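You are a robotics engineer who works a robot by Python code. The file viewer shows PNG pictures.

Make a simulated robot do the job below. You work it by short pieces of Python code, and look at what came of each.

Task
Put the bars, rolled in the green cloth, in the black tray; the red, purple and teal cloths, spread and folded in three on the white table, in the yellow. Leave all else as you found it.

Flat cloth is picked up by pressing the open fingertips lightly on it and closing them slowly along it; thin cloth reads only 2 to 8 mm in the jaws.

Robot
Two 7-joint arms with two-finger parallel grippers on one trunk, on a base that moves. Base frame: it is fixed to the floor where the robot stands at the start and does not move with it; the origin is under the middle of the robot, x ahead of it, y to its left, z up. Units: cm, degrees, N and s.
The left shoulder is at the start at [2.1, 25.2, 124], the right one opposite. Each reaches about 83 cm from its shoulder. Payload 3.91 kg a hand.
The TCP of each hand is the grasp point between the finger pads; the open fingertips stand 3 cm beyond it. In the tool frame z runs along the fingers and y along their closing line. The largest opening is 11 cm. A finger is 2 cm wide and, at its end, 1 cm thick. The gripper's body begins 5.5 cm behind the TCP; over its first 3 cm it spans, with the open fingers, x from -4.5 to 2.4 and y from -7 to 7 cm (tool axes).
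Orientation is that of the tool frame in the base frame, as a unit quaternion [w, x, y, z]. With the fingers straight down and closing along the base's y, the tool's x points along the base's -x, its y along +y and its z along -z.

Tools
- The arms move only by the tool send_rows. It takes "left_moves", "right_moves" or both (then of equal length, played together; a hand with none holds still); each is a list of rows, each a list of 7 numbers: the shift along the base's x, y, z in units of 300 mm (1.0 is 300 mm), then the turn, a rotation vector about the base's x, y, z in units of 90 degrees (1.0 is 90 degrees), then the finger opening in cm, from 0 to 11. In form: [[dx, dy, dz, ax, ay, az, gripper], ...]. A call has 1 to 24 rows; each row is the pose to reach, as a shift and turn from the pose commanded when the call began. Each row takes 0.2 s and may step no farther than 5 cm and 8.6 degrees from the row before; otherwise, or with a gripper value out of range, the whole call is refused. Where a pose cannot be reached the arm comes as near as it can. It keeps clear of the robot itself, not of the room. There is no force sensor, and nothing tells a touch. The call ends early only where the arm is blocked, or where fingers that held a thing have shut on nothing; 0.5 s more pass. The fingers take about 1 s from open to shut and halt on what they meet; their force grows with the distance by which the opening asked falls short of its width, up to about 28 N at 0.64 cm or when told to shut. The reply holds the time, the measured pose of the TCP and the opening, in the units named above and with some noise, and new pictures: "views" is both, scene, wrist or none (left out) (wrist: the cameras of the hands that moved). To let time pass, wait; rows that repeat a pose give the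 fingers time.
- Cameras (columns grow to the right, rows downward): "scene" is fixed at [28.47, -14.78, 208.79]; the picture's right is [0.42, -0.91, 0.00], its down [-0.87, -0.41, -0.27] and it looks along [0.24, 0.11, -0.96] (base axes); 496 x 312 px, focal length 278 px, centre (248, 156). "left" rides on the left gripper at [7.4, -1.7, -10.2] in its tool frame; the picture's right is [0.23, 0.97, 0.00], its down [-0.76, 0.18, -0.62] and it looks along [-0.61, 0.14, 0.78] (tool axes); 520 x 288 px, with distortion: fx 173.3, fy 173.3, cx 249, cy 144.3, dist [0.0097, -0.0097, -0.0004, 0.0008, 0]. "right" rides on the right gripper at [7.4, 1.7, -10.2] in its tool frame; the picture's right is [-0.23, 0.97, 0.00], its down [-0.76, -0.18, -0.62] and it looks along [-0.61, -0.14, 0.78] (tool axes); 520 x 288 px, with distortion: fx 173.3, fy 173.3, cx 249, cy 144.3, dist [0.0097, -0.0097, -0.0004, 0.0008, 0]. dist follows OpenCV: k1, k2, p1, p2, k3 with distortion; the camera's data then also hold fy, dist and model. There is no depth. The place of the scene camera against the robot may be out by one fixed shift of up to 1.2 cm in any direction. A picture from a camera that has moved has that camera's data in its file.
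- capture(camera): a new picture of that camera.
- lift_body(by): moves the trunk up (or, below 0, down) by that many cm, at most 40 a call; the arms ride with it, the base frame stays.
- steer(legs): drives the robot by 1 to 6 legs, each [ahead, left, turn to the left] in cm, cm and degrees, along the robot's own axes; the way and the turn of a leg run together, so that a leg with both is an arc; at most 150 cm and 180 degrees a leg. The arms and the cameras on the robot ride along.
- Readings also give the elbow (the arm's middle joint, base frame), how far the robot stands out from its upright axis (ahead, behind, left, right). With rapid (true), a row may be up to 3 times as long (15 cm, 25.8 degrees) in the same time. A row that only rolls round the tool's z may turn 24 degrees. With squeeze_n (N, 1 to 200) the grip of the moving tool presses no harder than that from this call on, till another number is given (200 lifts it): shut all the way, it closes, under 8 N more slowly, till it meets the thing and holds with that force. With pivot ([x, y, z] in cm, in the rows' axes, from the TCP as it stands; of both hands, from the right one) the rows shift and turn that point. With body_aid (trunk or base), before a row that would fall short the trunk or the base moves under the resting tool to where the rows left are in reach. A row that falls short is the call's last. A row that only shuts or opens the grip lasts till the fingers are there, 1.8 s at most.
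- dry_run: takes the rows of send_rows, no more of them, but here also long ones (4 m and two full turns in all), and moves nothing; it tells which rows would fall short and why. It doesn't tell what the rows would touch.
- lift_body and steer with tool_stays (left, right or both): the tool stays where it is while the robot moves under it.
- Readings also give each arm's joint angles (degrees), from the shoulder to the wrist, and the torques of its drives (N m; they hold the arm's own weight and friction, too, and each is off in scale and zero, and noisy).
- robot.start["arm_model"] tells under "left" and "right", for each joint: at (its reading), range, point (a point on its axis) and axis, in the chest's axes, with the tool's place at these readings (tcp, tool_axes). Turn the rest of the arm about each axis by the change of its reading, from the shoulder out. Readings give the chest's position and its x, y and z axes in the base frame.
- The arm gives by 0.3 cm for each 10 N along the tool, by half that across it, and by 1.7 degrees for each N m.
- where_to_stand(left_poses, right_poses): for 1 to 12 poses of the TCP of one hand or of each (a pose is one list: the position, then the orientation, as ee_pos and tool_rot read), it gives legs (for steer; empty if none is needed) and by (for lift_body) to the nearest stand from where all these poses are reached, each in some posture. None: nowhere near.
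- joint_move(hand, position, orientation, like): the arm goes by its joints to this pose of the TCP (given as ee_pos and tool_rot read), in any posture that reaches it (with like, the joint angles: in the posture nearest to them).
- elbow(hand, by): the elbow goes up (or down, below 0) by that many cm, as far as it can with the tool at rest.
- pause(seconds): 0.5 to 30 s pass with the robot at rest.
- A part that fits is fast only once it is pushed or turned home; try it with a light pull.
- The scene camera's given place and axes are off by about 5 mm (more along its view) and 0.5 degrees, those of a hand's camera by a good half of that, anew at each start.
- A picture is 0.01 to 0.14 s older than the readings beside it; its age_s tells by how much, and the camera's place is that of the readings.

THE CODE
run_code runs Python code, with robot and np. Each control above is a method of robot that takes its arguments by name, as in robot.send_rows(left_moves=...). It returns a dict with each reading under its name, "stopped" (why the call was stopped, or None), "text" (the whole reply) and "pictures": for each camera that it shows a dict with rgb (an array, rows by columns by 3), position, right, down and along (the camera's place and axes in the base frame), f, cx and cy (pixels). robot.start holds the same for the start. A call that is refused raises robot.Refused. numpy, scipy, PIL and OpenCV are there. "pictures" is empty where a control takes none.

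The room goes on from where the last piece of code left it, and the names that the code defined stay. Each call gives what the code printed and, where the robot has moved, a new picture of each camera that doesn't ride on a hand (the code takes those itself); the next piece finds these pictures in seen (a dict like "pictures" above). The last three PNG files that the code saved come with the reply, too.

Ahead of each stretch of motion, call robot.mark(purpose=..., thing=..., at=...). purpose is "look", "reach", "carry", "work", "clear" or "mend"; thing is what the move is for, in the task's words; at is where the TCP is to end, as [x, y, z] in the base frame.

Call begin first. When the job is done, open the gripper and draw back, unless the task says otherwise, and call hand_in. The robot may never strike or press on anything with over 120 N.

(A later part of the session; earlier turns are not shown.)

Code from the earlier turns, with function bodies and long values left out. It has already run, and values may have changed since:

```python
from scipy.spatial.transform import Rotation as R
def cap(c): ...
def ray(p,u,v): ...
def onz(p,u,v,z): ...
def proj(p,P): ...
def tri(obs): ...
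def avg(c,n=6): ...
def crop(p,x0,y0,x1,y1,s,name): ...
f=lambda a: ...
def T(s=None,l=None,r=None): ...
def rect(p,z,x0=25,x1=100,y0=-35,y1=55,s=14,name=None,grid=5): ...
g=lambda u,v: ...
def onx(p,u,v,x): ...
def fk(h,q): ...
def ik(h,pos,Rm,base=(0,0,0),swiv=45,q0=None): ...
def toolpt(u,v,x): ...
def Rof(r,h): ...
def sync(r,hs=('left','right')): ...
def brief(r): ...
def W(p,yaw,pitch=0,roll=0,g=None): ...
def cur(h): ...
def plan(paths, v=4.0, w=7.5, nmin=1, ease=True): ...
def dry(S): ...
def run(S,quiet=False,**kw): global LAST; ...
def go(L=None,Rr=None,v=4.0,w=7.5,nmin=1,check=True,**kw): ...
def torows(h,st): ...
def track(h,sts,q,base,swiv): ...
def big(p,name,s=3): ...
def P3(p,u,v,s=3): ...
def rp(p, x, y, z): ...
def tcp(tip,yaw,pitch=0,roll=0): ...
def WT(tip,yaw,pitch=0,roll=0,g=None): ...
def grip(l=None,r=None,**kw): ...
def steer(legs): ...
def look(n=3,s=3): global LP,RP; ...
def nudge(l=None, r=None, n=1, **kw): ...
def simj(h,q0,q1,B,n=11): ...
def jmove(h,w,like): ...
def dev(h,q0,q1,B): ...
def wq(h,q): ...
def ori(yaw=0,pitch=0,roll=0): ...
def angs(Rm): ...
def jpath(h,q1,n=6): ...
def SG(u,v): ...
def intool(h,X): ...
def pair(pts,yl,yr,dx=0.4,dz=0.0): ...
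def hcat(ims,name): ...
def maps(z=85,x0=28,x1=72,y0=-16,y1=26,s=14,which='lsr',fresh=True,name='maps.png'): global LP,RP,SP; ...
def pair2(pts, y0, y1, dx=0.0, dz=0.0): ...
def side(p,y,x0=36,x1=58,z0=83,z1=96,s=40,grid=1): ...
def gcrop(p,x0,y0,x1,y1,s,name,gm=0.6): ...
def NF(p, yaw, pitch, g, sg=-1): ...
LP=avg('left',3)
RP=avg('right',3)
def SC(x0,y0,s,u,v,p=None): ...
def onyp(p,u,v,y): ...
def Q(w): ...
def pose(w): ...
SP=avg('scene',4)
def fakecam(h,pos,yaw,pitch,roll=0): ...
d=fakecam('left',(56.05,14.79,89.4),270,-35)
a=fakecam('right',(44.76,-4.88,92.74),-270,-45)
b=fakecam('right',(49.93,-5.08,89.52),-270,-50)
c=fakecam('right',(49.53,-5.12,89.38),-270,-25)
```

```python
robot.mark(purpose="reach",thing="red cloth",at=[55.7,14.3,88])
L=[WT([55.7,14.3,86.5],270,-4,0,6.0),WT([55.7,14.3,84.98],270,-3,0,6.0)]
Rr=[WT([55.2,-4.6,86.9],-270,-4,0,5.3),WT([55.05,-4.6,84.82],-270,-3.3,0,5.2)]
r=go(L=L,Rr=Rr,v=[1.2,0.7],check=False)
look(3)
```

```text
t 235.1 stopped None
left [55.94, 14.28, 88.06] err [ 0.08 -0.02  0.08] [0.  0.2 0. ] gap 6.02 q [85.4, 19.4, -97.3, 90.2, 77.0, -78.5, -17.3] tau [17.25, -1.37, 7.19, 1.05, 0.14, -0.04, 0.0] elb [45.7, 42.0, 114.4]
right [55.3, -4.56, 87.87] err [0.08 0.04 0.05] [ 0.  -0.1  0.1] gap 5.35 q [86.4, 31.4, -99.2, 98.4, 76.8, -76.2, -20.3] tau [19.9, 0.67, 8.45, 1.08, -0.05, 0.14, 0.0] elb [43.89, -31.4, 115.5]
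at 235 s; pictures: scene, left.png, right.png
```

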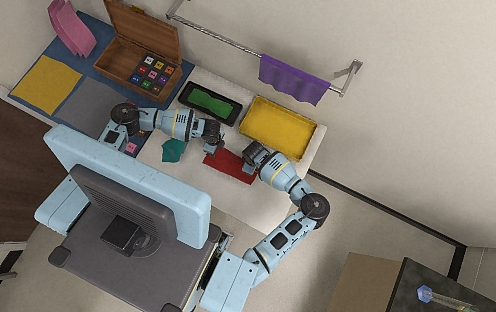

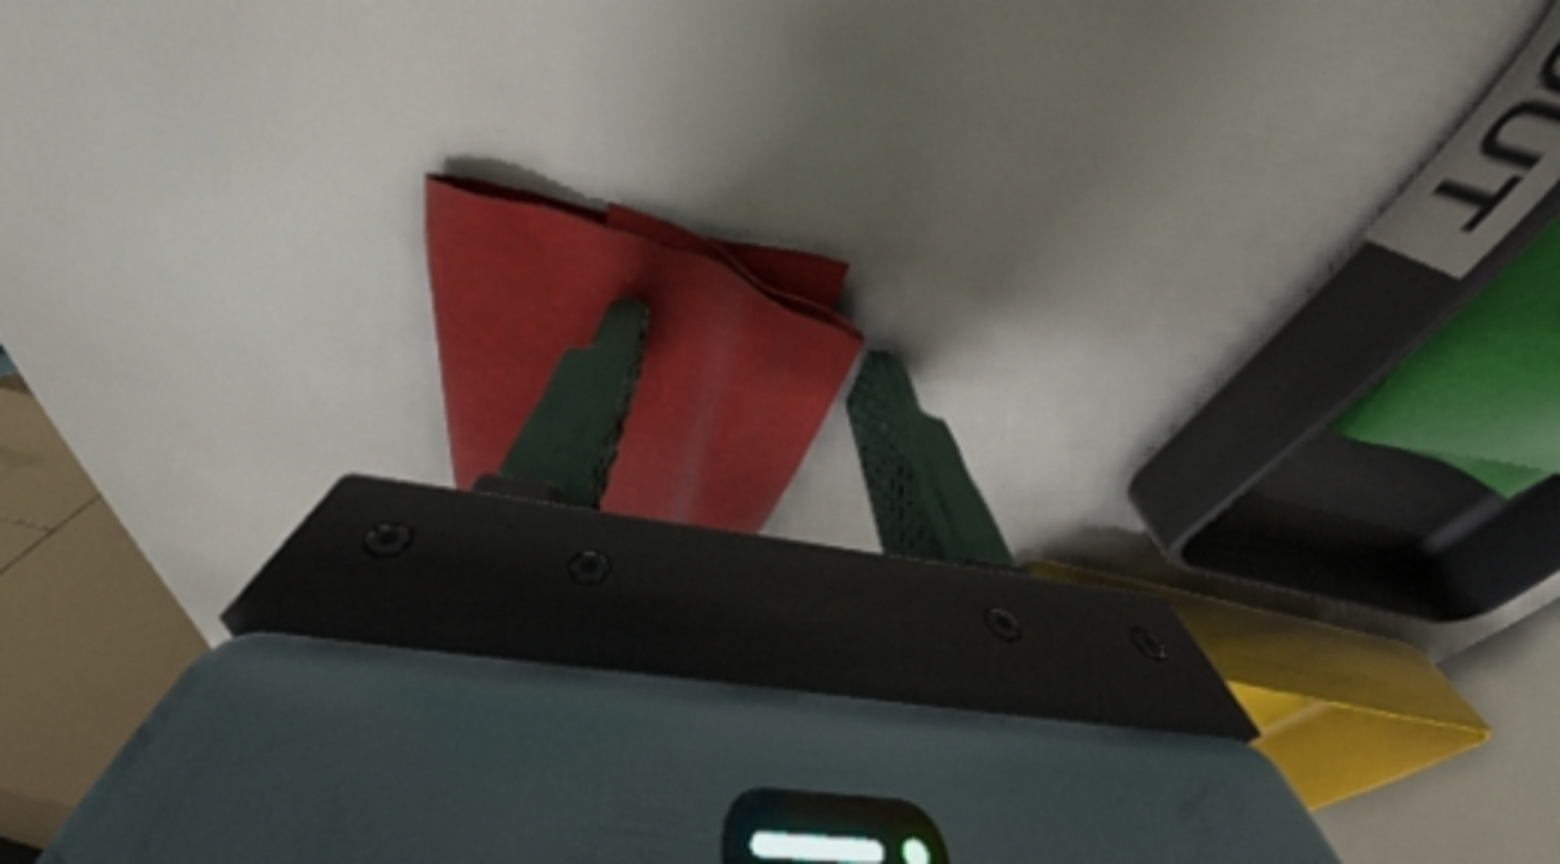

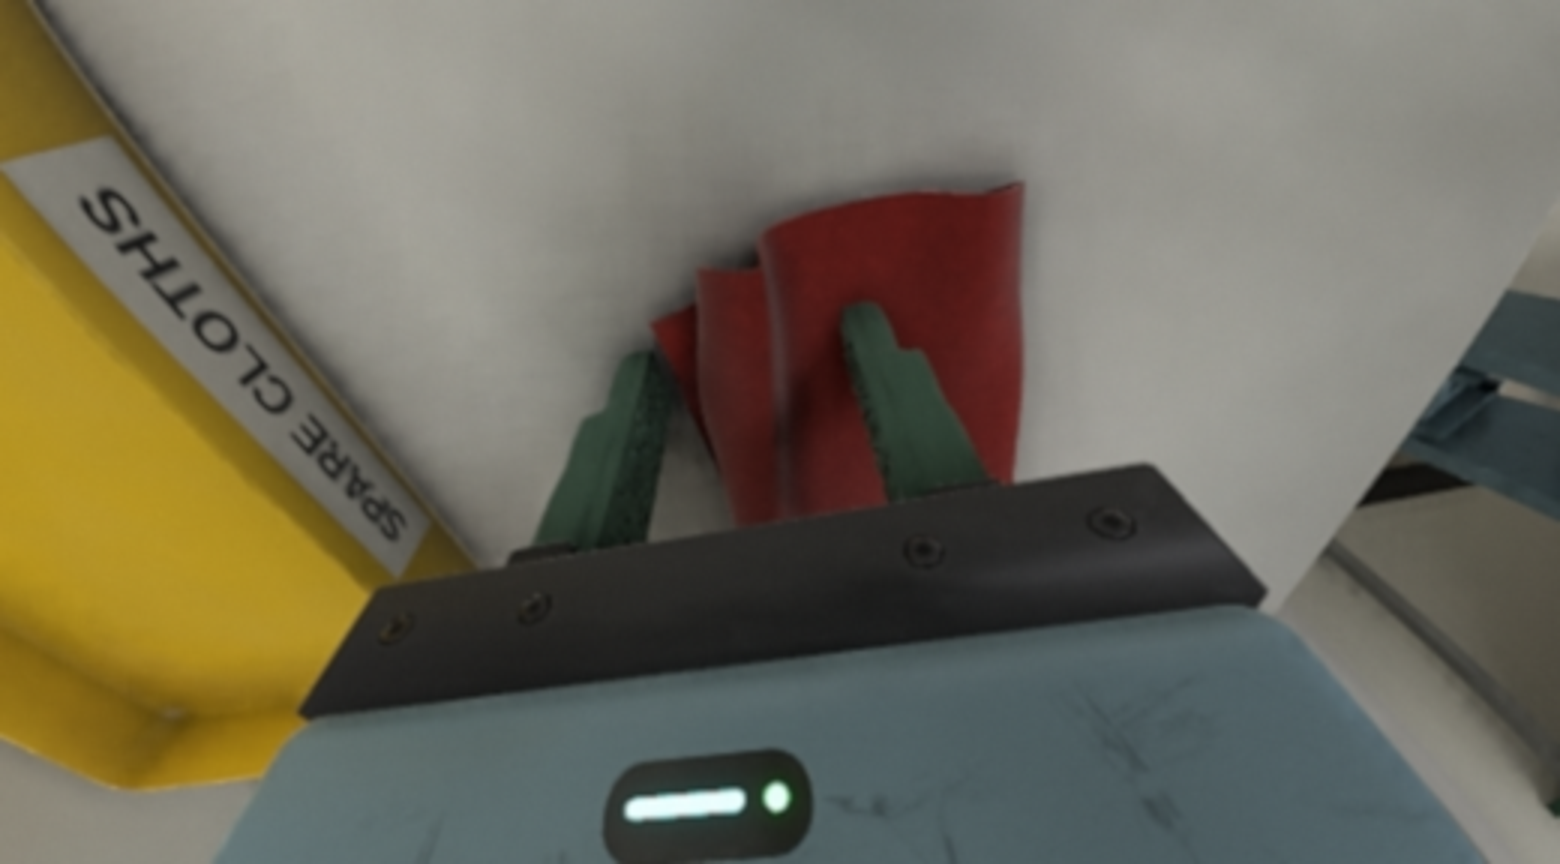

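```python
L=[WT([55.6,14.3,84.93],270,-2.3,0,5.5),WT([54.7,14.3,84.95],270,-4,0,3.0)]
Rr=[WT([54.95,-4.6,84.73],-270,-2.6,0,4.8),WT([54.2,-4.6,84.75],-270,-4.3,0,2.6)]
r=go(L=L,Rr=Rr,v=0.2,w=1,check=False,nmin=6)
look(4)
hcat([gcrop(LP,170,50,300,160,7,None),gcrop(RP,200,55,330,165,7,None)],'c.png')
```

```text
t 236.6 stopped None
left [55.01, 14.26, 88.09] err [ 0.1  -0.04  0.15] [-0.1 -0.4 -0.2] gap 2.76 q [85.2, 19.9, -97.3, 92.1, 76.9, -78.8, -16.2] tau [15.92, -0.22, 6.13, 1.41, 0.13, -0.14, 0.04] elb [45.59, 42.31, 114.28]
right [54.55, -4.57, 87.91] err [0.13 0.03 0.17] [-0.1 -0.2  0.1] gap 2.52 q [86.2, 31.7, -99.1, 99.4, 77.2, -76.9, -19.7] tau [18.12, 0.83, 7.18, 1.45, 0.23, -0.07, 0.03] elb [43.8, -31.59, 115.43]
at 237 s; pictures: scene, left.png, right.png, c.png
```

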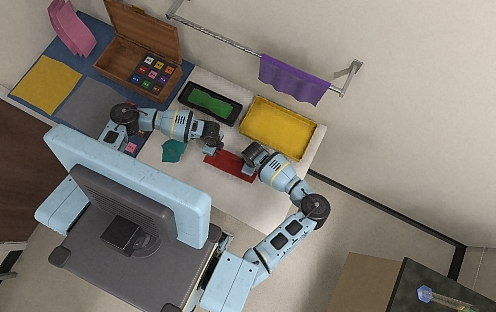

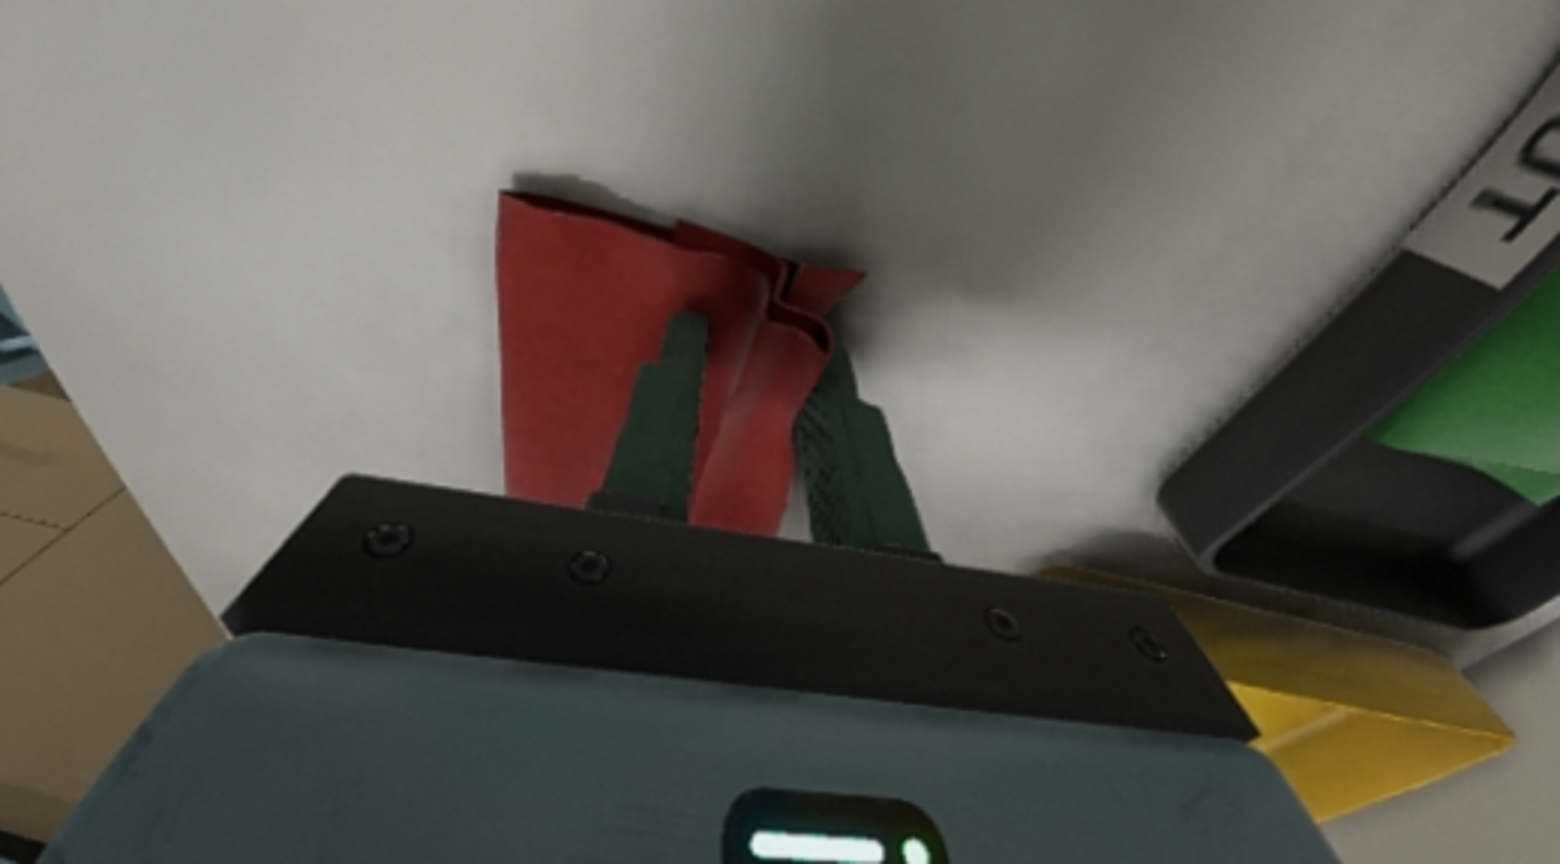

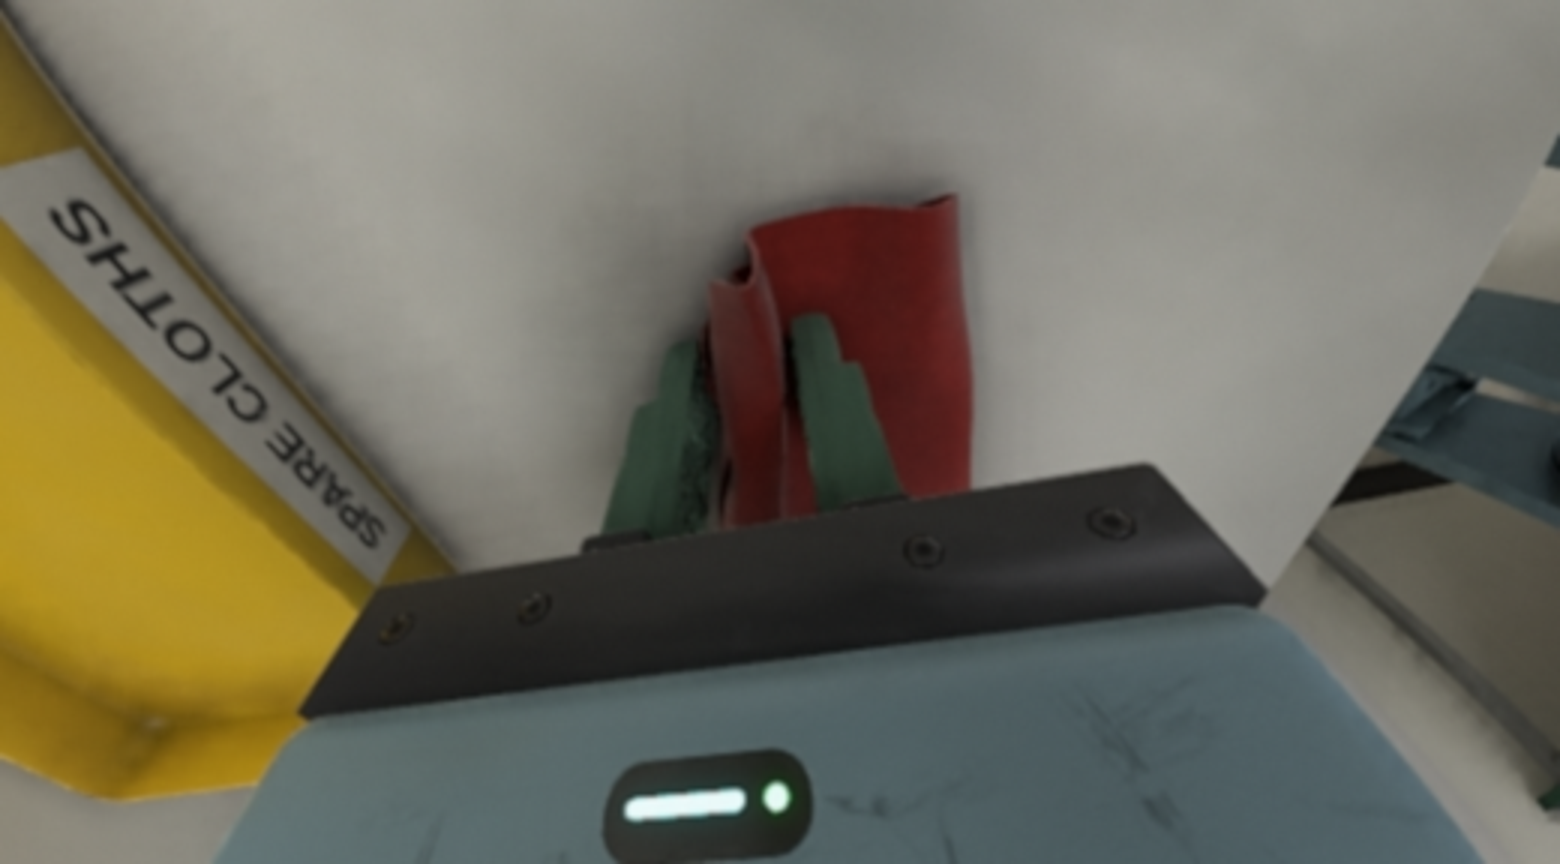

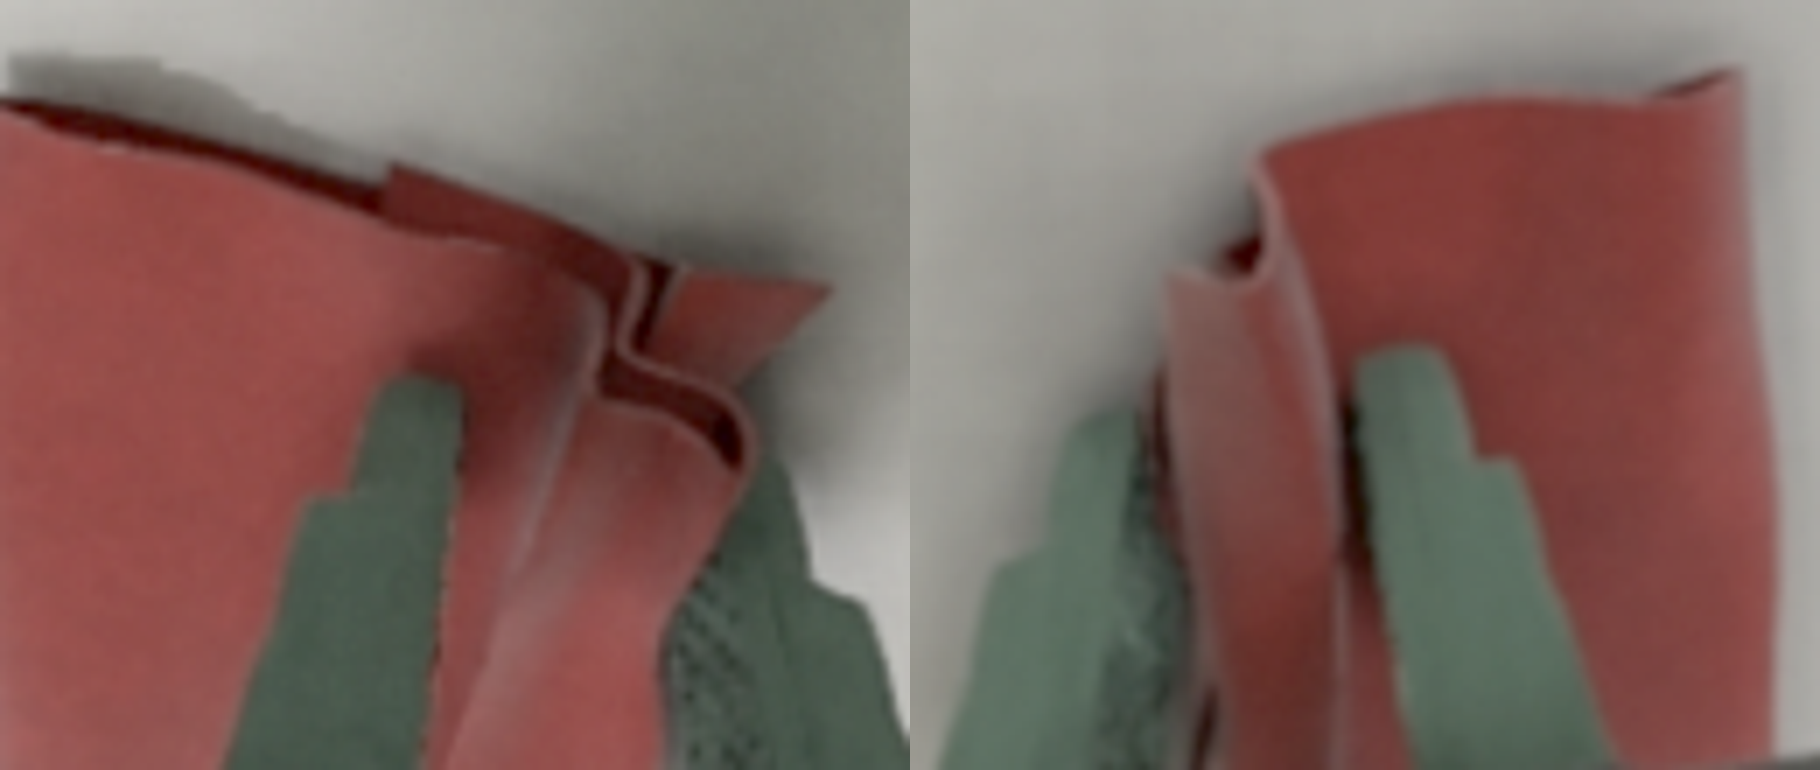

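```python
L=[WT([53.9,14.3,85.05],270,-5,0,0)]
Rr=[WT([53.5,-4.6,84.87],-270,-5,0,0)]
r=go(L=L,Rr=Rr,v=0.2,w=1,check=False,nmin=6)
look(4)
hcat([gcrop(LP,170,50,300,160,7,None),gcrop(RP,200,55,330,165,7,None)],'c.png')
```

```text
t 238.2 stopped None
left [54.21, 14.22, 88.17] err [ 0.05 -0.08  0.13] [ 0.1 -0.2 -0.1] gap 0.66 q [85.0, 20.1, -97.1, 93.1, 77.6, -79.6, -15.5] tau [16.62, 0.79, 6.49, 0.98, 0.12, -0.61, -0.02] elb [45.49, 42.41, 114.2]
right [53.84, -4.54, 87.97] err [0.08 0.06 0.11] [ 0.1 -0.2  0.1] gap 0.38 q [86.0, 32.1, -99.0, 100.7, 77.5, -77.1, -19.1] tau [18.53, 2.37, 7.34, 1.43, 0.01, -0.31, -0.02] elb [43.6, -31.8, 115.39]
at 238 s; pictures: scene, left.png, right.png, c.png
```

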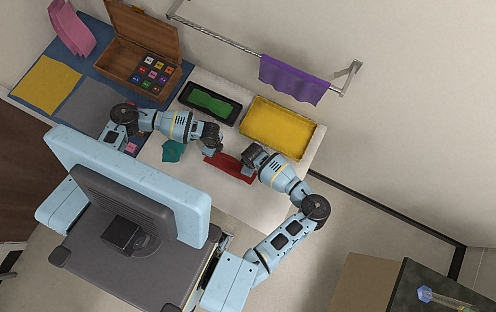

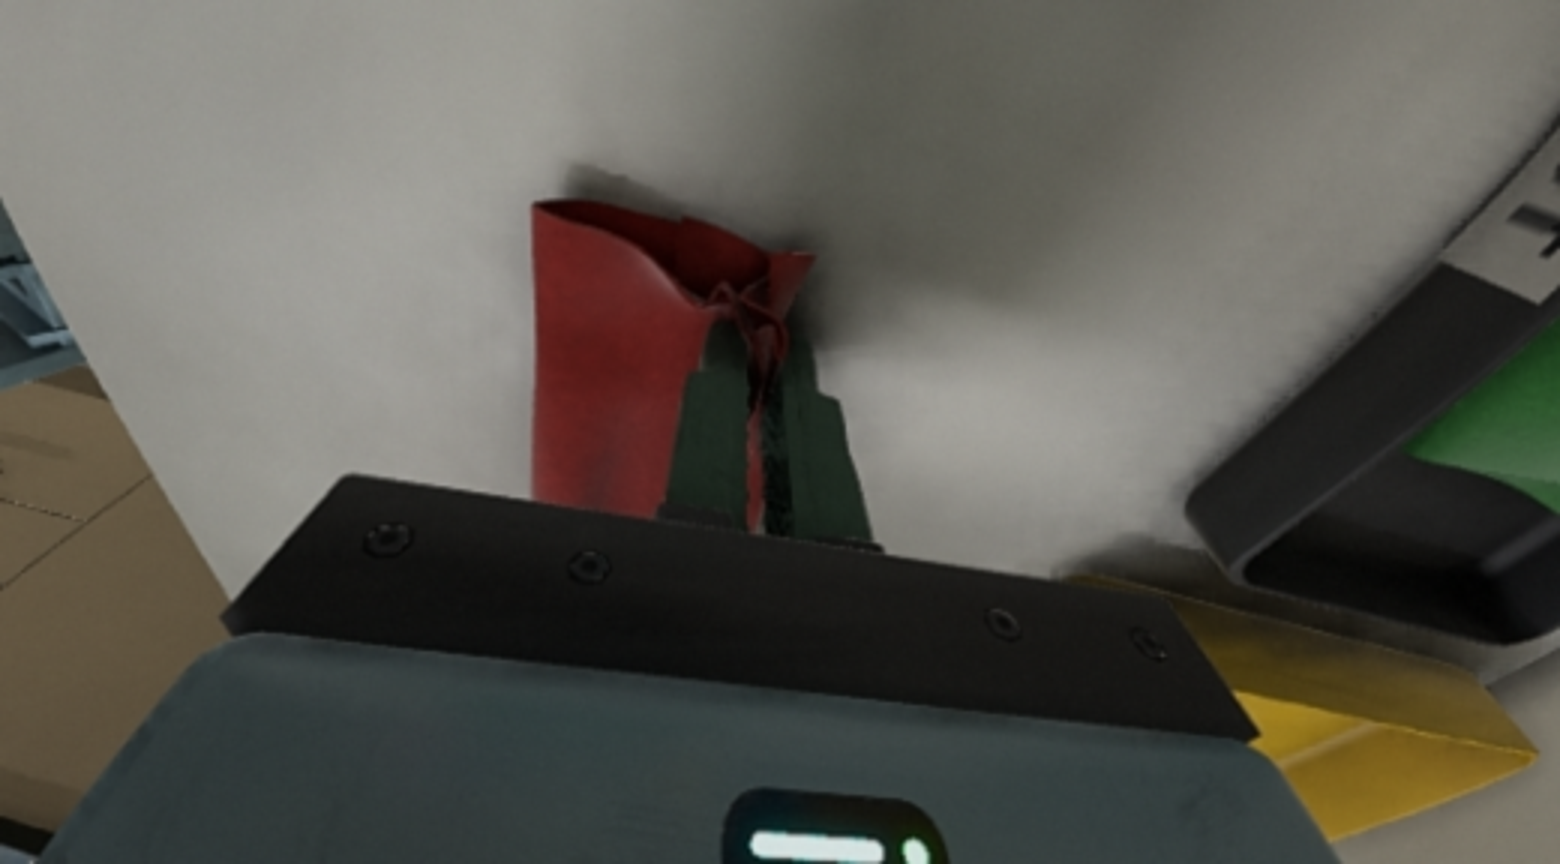

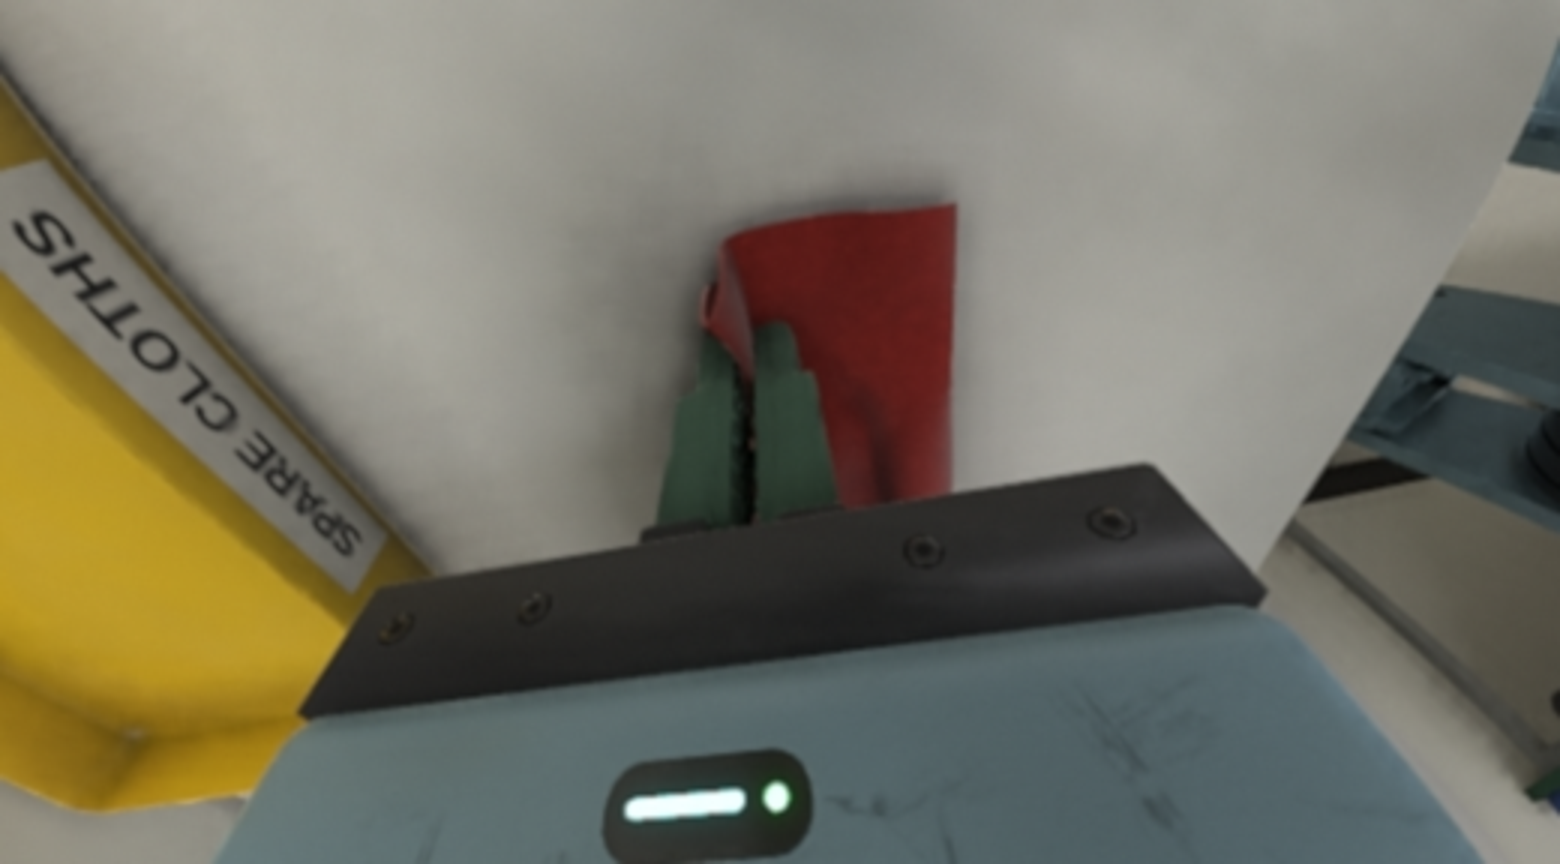

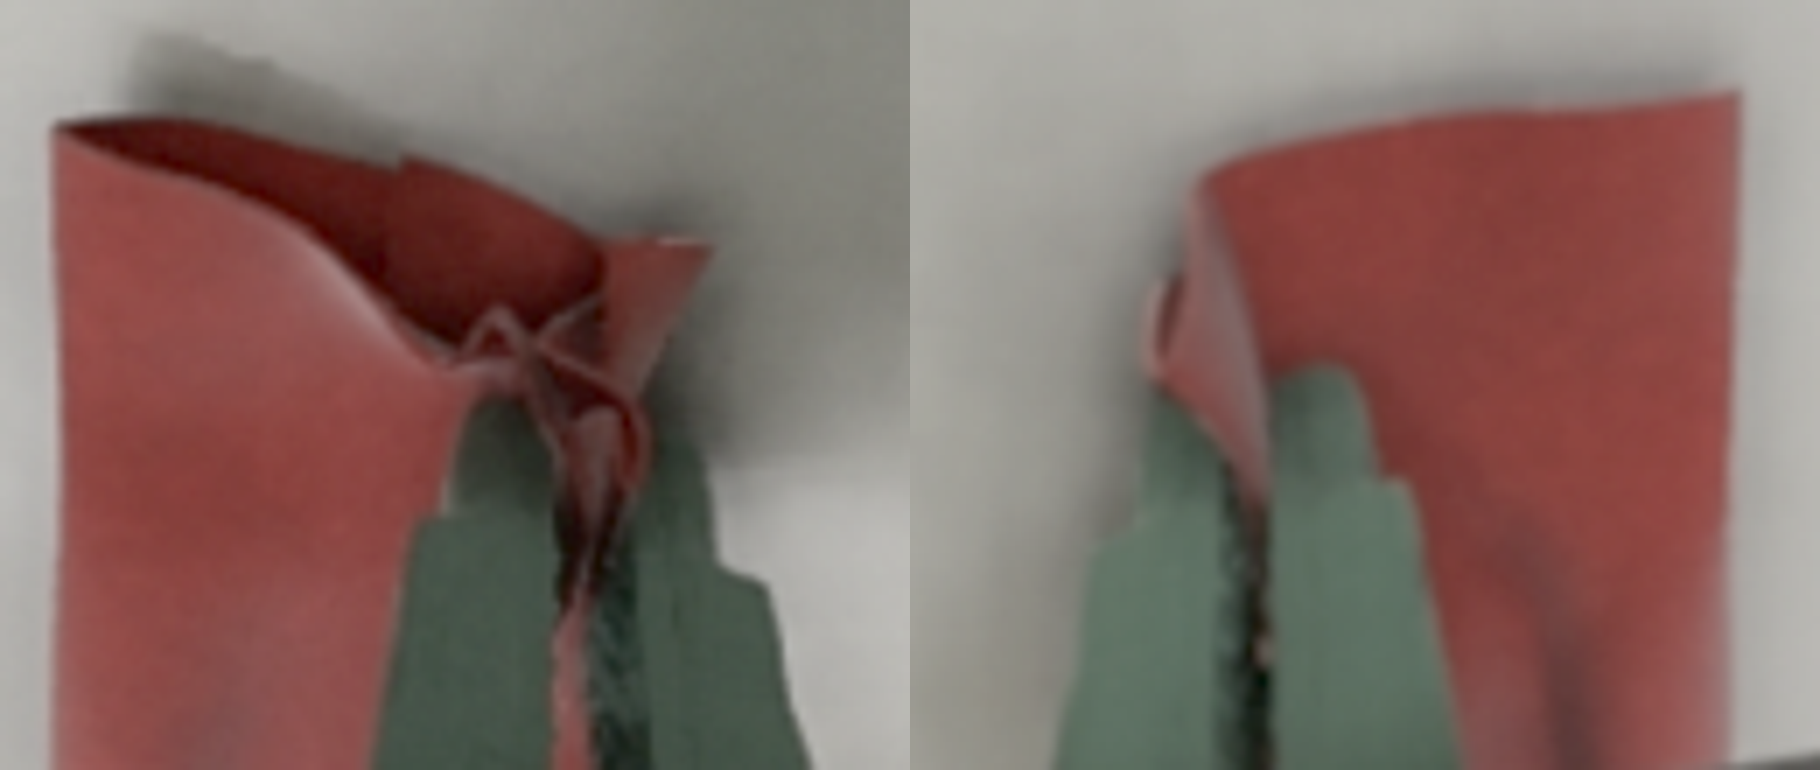

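```python
robot.mark(purpose="carry",thing="red cloth",at=[60,2.5,100])
L=[WT([53.3,14.3,88.5],270,-5),WT([54.5,11.5,93.5],270,-4,-3),WT([60,2.2,97],270,0,-10)]
Rr=[WT([52.9,-4.6,88.35],-270,-5),WT([54.3,-7.45,93.35],-270,-4),WT([60,-16.8,96.85],-270,0,0)]
r=go(L=L,Rr=Rr,v=[1.2,2,2.3])
look(2)
gcrop(cap('scene'),205,115,305,205,10,'s.png',0.8)
```

```text
dry 11 rows: every row is in reach
t 240.8 stopped None
left [60.05, 2.62, 99.99] err [ 0.05 -0.1   0.04] [ 0.2  0.2 -0.3] gap 0.63 q [94.1, 5.9, -88.0, 78.7, 85.0, -80.3, -18.1] tau [20.3, 0.98, 7.6, 0.53, -0.21, -0.54, 0.05] elb [48.0, 34.21, 119.41]
right [60.15, -16.79, 99.86] err [0.15 0.01 0.01] [0.2 0.1 0.1] gap 0.38 q [98.6, 48.4, -93.8, 101.2, 86.5, -83.9, -36.7] tau [20.06, 2.51, 8.98, -0.48, -0.48, -0.47, 0.11] elb [39.49, -39.61, 122.29]
at 241 s; pictures: scene, left.png, right.png, s.png
```

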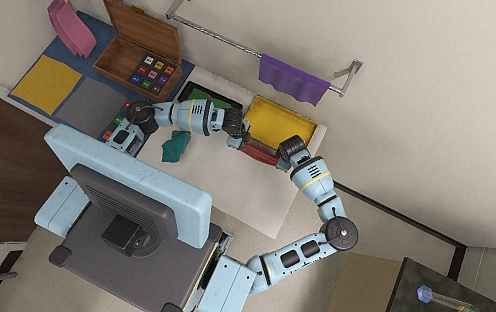

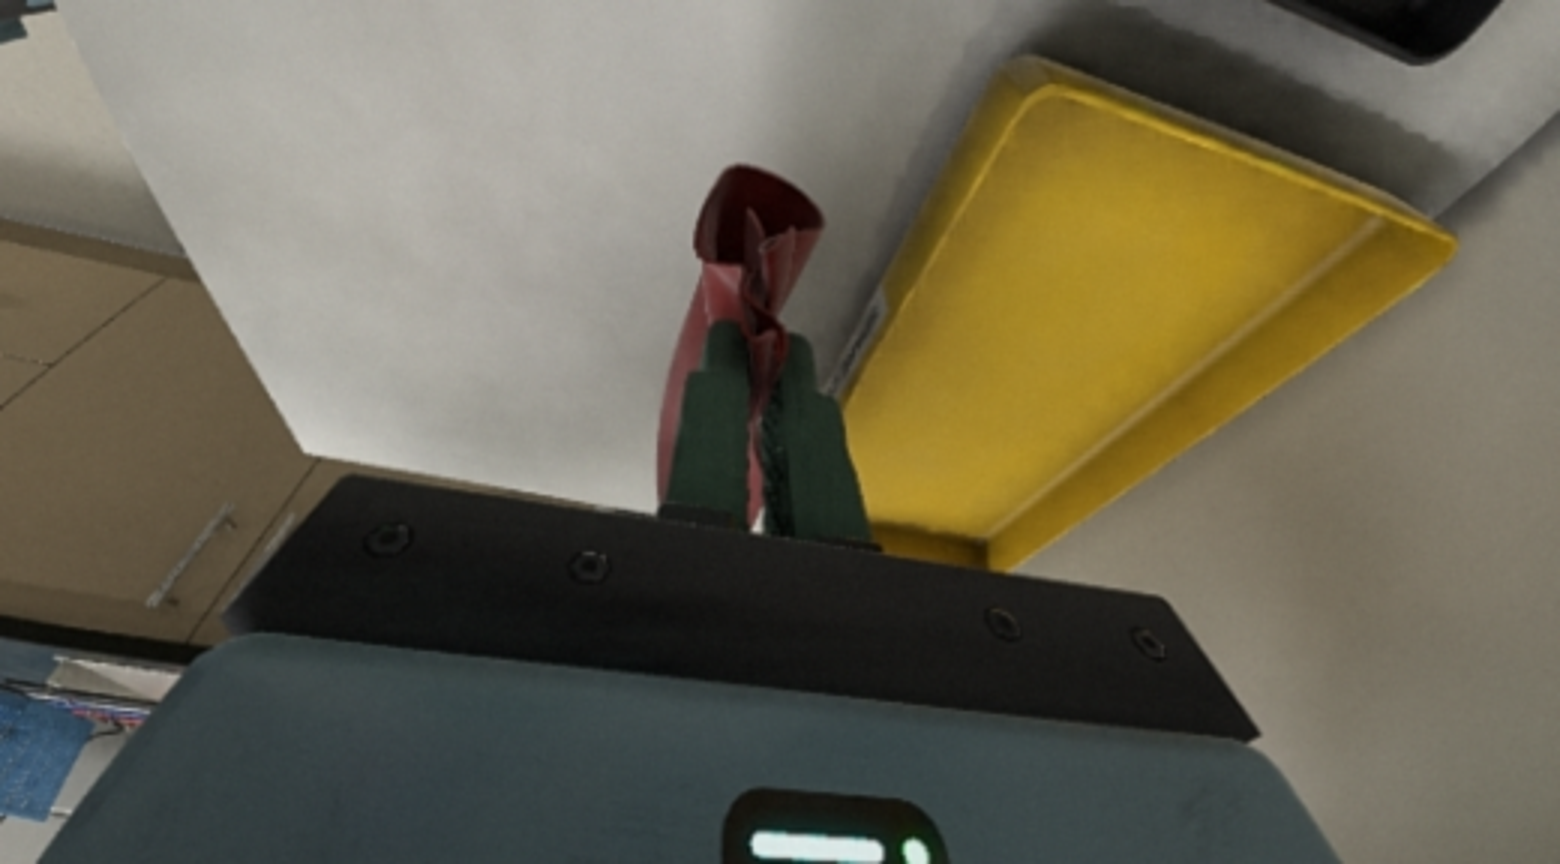

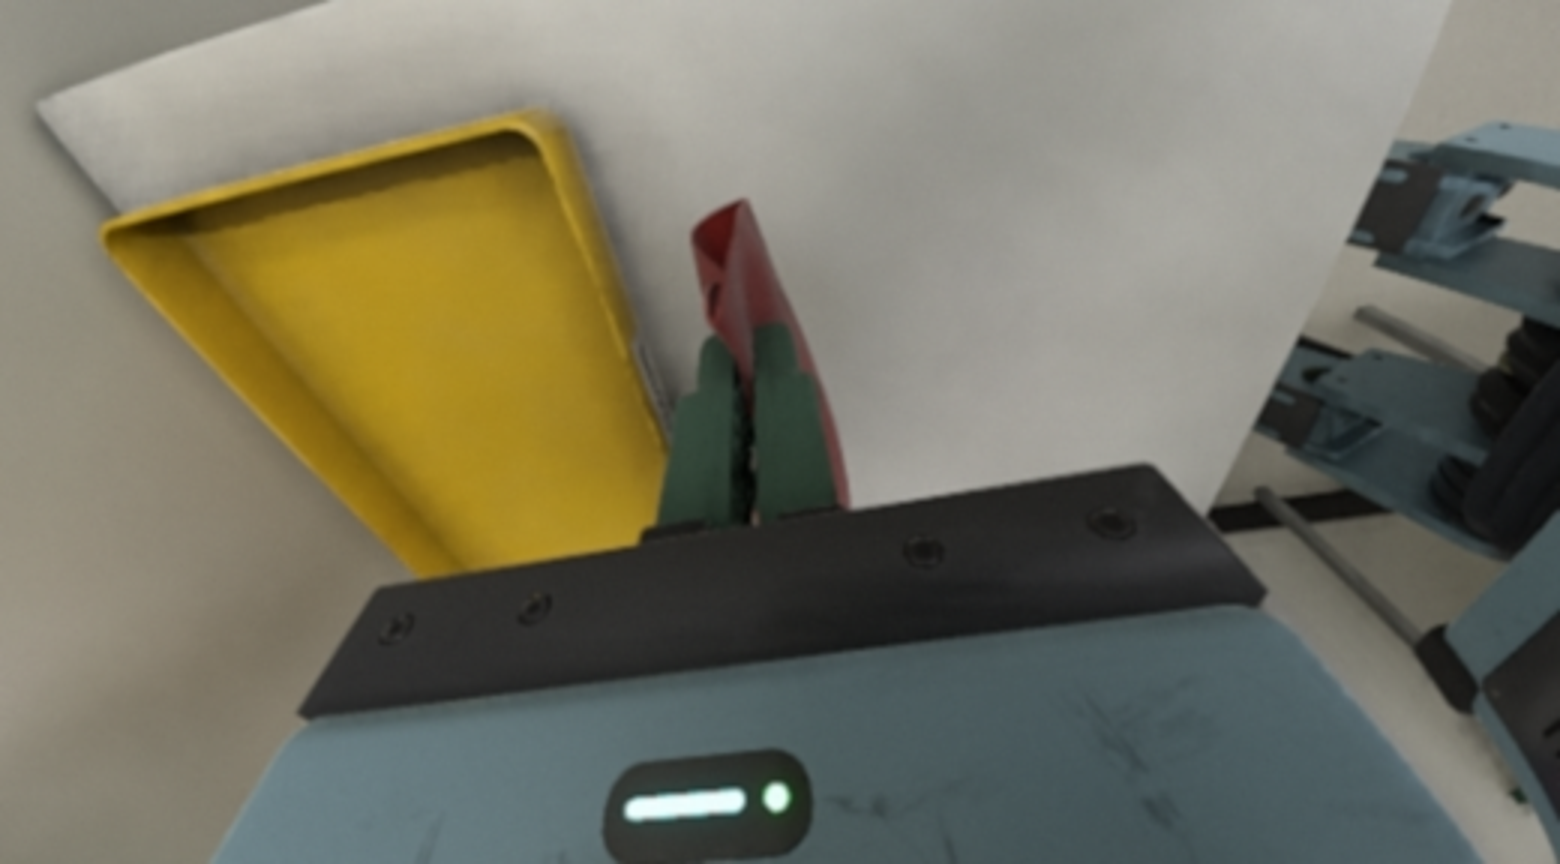

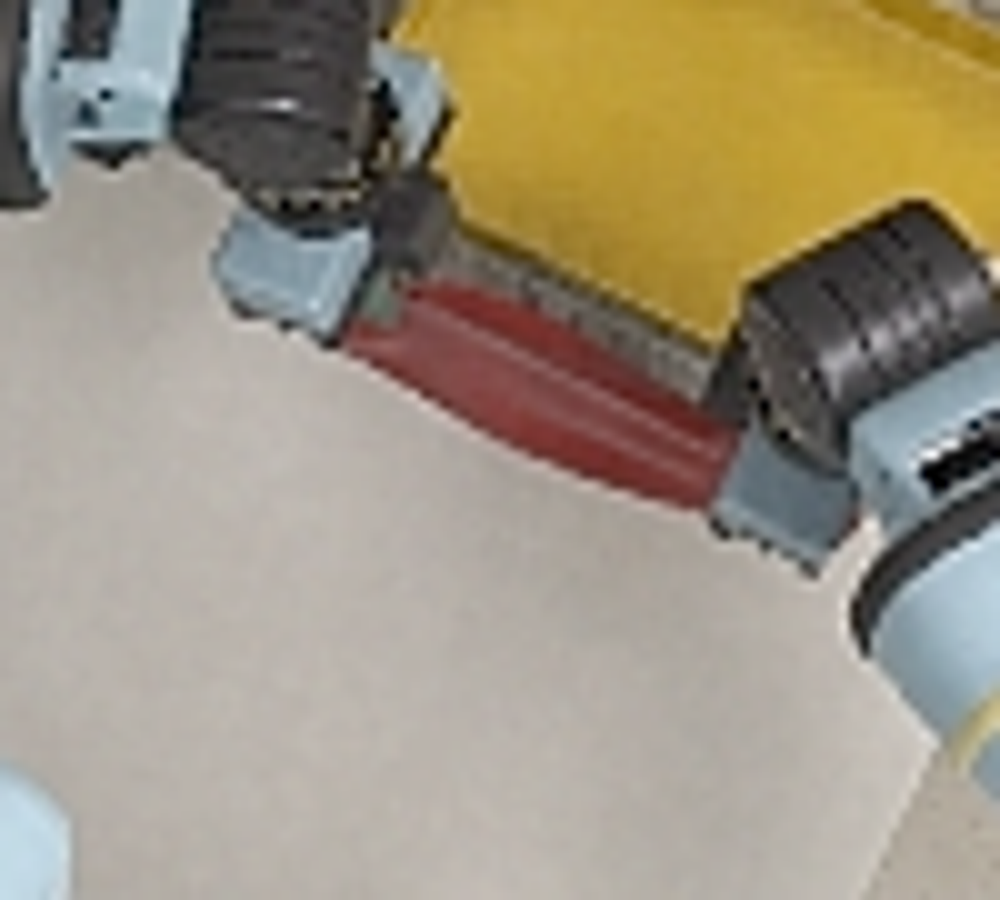

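```python
print('floor far right corner',tri([P3(LP,985,540),P3(RP,183,235)]))
print('rim far right',tri([P3(LP,1000,573),P3(RP,100,235)]))
for z in (85.2,):
    print(z,'L floor far-left',onz(*P3(LP,1383,215),z).round(1),'R floor far right',onz(*P3(RP,183,235),z).round(1),'near right',onz(*P3(RP,540,150),z).round(1))
for z in (89,):
    print(z,'rim inner near-left',onz(*P3(LP,1045,92),z).round(1),'far-left',onz(*P3(LP,1450,243),z).round(1),'near right',onz(*P3(RP,527,128),z).round(1),'far right',onz(*P3(RP,108,237),z).round(1))
robot.mark(purpose="carry",thing="red cloth",at=[76.5,2.6,89])
r=robot.lift_body(by=-11,tool_stays='both');LAST=r;brief(r);print(r['text'][:200],r['chest position'],r['chest axes'])
```

```text
floor far right corner (array([ 86.04, -22.57,  84.98]), [0.12, 0.12])
rim far right (array([ 87.32, -23.64,  87.24]), [0.01, 0.01])
85.2 L floor far-left [87.2  7.3 85.2] R floor far right [ 86.  -22.6  85.2] near right [ 68.  -22.   85.2]
89 rim inner near-left [68.1  8.5 89. ] far-left [86.3  7.9 89. ] near right [ 66.7 -23.   89. ] far right [ 84.9 -23.5  89. ]
t 243.0 stopped None
left [59.98, 2.65, 100.1] err [-0.02 -0.07  0.15] [-0.1 -0.  -0.2] gap 0.63 q [116.3, 7.3, -76.2, 90.0, 89.5, -93.6, -8.0] tau [18.55, 0.66, 7.56, -0.42, -0.12, -0.59, -0.04] elb [52.91, 35.09, 111.71]
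right [60.12, -16.77, 99.97] err [0.12 0.03 0.12] [-0.1 -0.1  0.1] gap 0.38 q [121.2, 52.9, -81.6, 111.8, 95.6, -99.4, -30.3] tau [18.25, 1.67, 8.75, -1.28, -0.5, -0.35, 0.02] elb [42.3, -41.38, 113.71]
t: 243.0
left_ee_pos: [59.98, 2.65, 100.1]
left_tool_rot: [0.062, 0.706, 0.703, -0.062]
left_finger_gap: 0.63
left_joint angles: [116.3, 7.3, -76.2, 90.0, 89.5, -93.6, -8.0]
left_joint torques: [18.55 [17.86, 8.44, 112.98] [[0.8815, 0.0047, -0.4722], [-0.0053, 1.0, 0.0], [0.4722, 0.0025, 0.8815]]
at 243 s; pictures: scene
```

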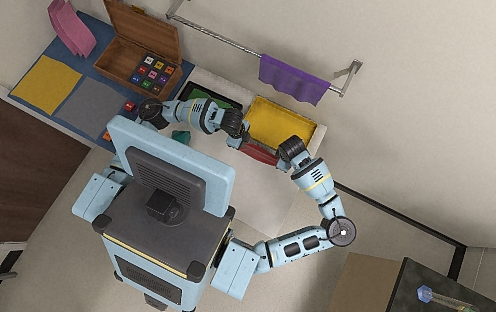

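```python
pts=[(67,97,0),(71,95.5,0),(72.3,91.5,-2),(75,88.3,-3),(77.3,86.2,-3)]
L=[WT([x,2.0,z],270,p,-12) for x,z,p in pts];Rr=[WT([x-0.2,-17.0,z-0.2],-270,p,0) for x,z,p in pts]
r=go(L=L,Rr=Rr,v=[2.5,2,1.6,1.3,1.1])
look(3)
```

```text
dry 14 rows: left hand would fall short: row 13, 14 (row 13: the arm is stretched; short by 0.9 cm and 0.0 degrees; the last pose is in reach with the trunk moved by -10.0 cm; with body_aid the robot looks for a place from which the rows are in reach)
Traceback (most recent call last):
  File "code117", line 3, in <module>
    r=go(L=L,Rr=Rr,v=[2.5,2,1.6,1.3,1.1])
  File "code9", line 65, in go
    if check and not dry(S): raise RuntimeError('dry')
                             ^^^^^^^^^^^^^^^^^^^^^^^^^
RuntimeError: dry
at 243 s; pictures: scene
```

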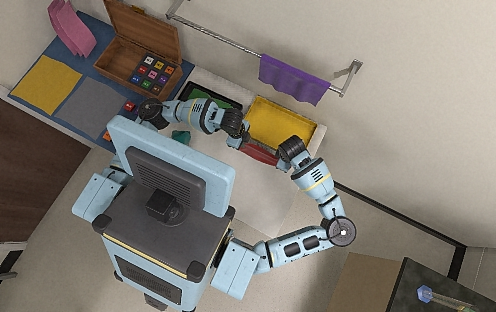

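```python
for ro,xe,pe in[(-15,76.5,0),(-18,76.5,0),(-18,76.5,3),(-22,76.5,3)]:
    pts=[(67,97,0),(70.8,95.5,0),(71.8,91.5,0),(74.3,88.3,pe/2),(xe,86.3,pe)]
    L=[WT([x,2.3,z],270,p,-12 if i<3 else (ro-12)/2 if i==3 else ro) for i,(x,z,p) in enumerate(pts)];Rr=[WT([x-0.2,-16.7,z-0.3],-270,0,0) for x,z,p in pts]
    S=plan({'left':L,'right':Rr},[2.5,2,1.6,1.3,1.1])
    if dry(S): print(ro,xe,pe);r=run(S);look(3);break
```

```text
dry 14 rows: every row is in reach
-15 76.5 0
t 246.3 stopped None
left [76.46, 2.88, 89.27] err [-0.04 -0.2   0.07] [-0.1 -0.  -0.2] gap 0.63 q [109.7, -7.7, -77.2, 36.2, 85.0, -81.1, -48.4] tau [22.38, 0.93, 4.08, 0.74, -0.42, -0.34, 0.06] elb [51.91, 26.51, 107.81]
right [76.38, -16.65, 89.05] err [0.08 0.05 0.05] [-0.2 -0.   0.1] gap 0.38 q [112.0, 32.1, -85.7, 66.8, 84.6, -88.9, -55.2] tau [26.09, 2.64, 8.09, -0.75, -0.6, -0.27, -0.02] elb [49.49, -31.72, 108.99]
at 246 s; pictures: scene, left.png, right.png
```

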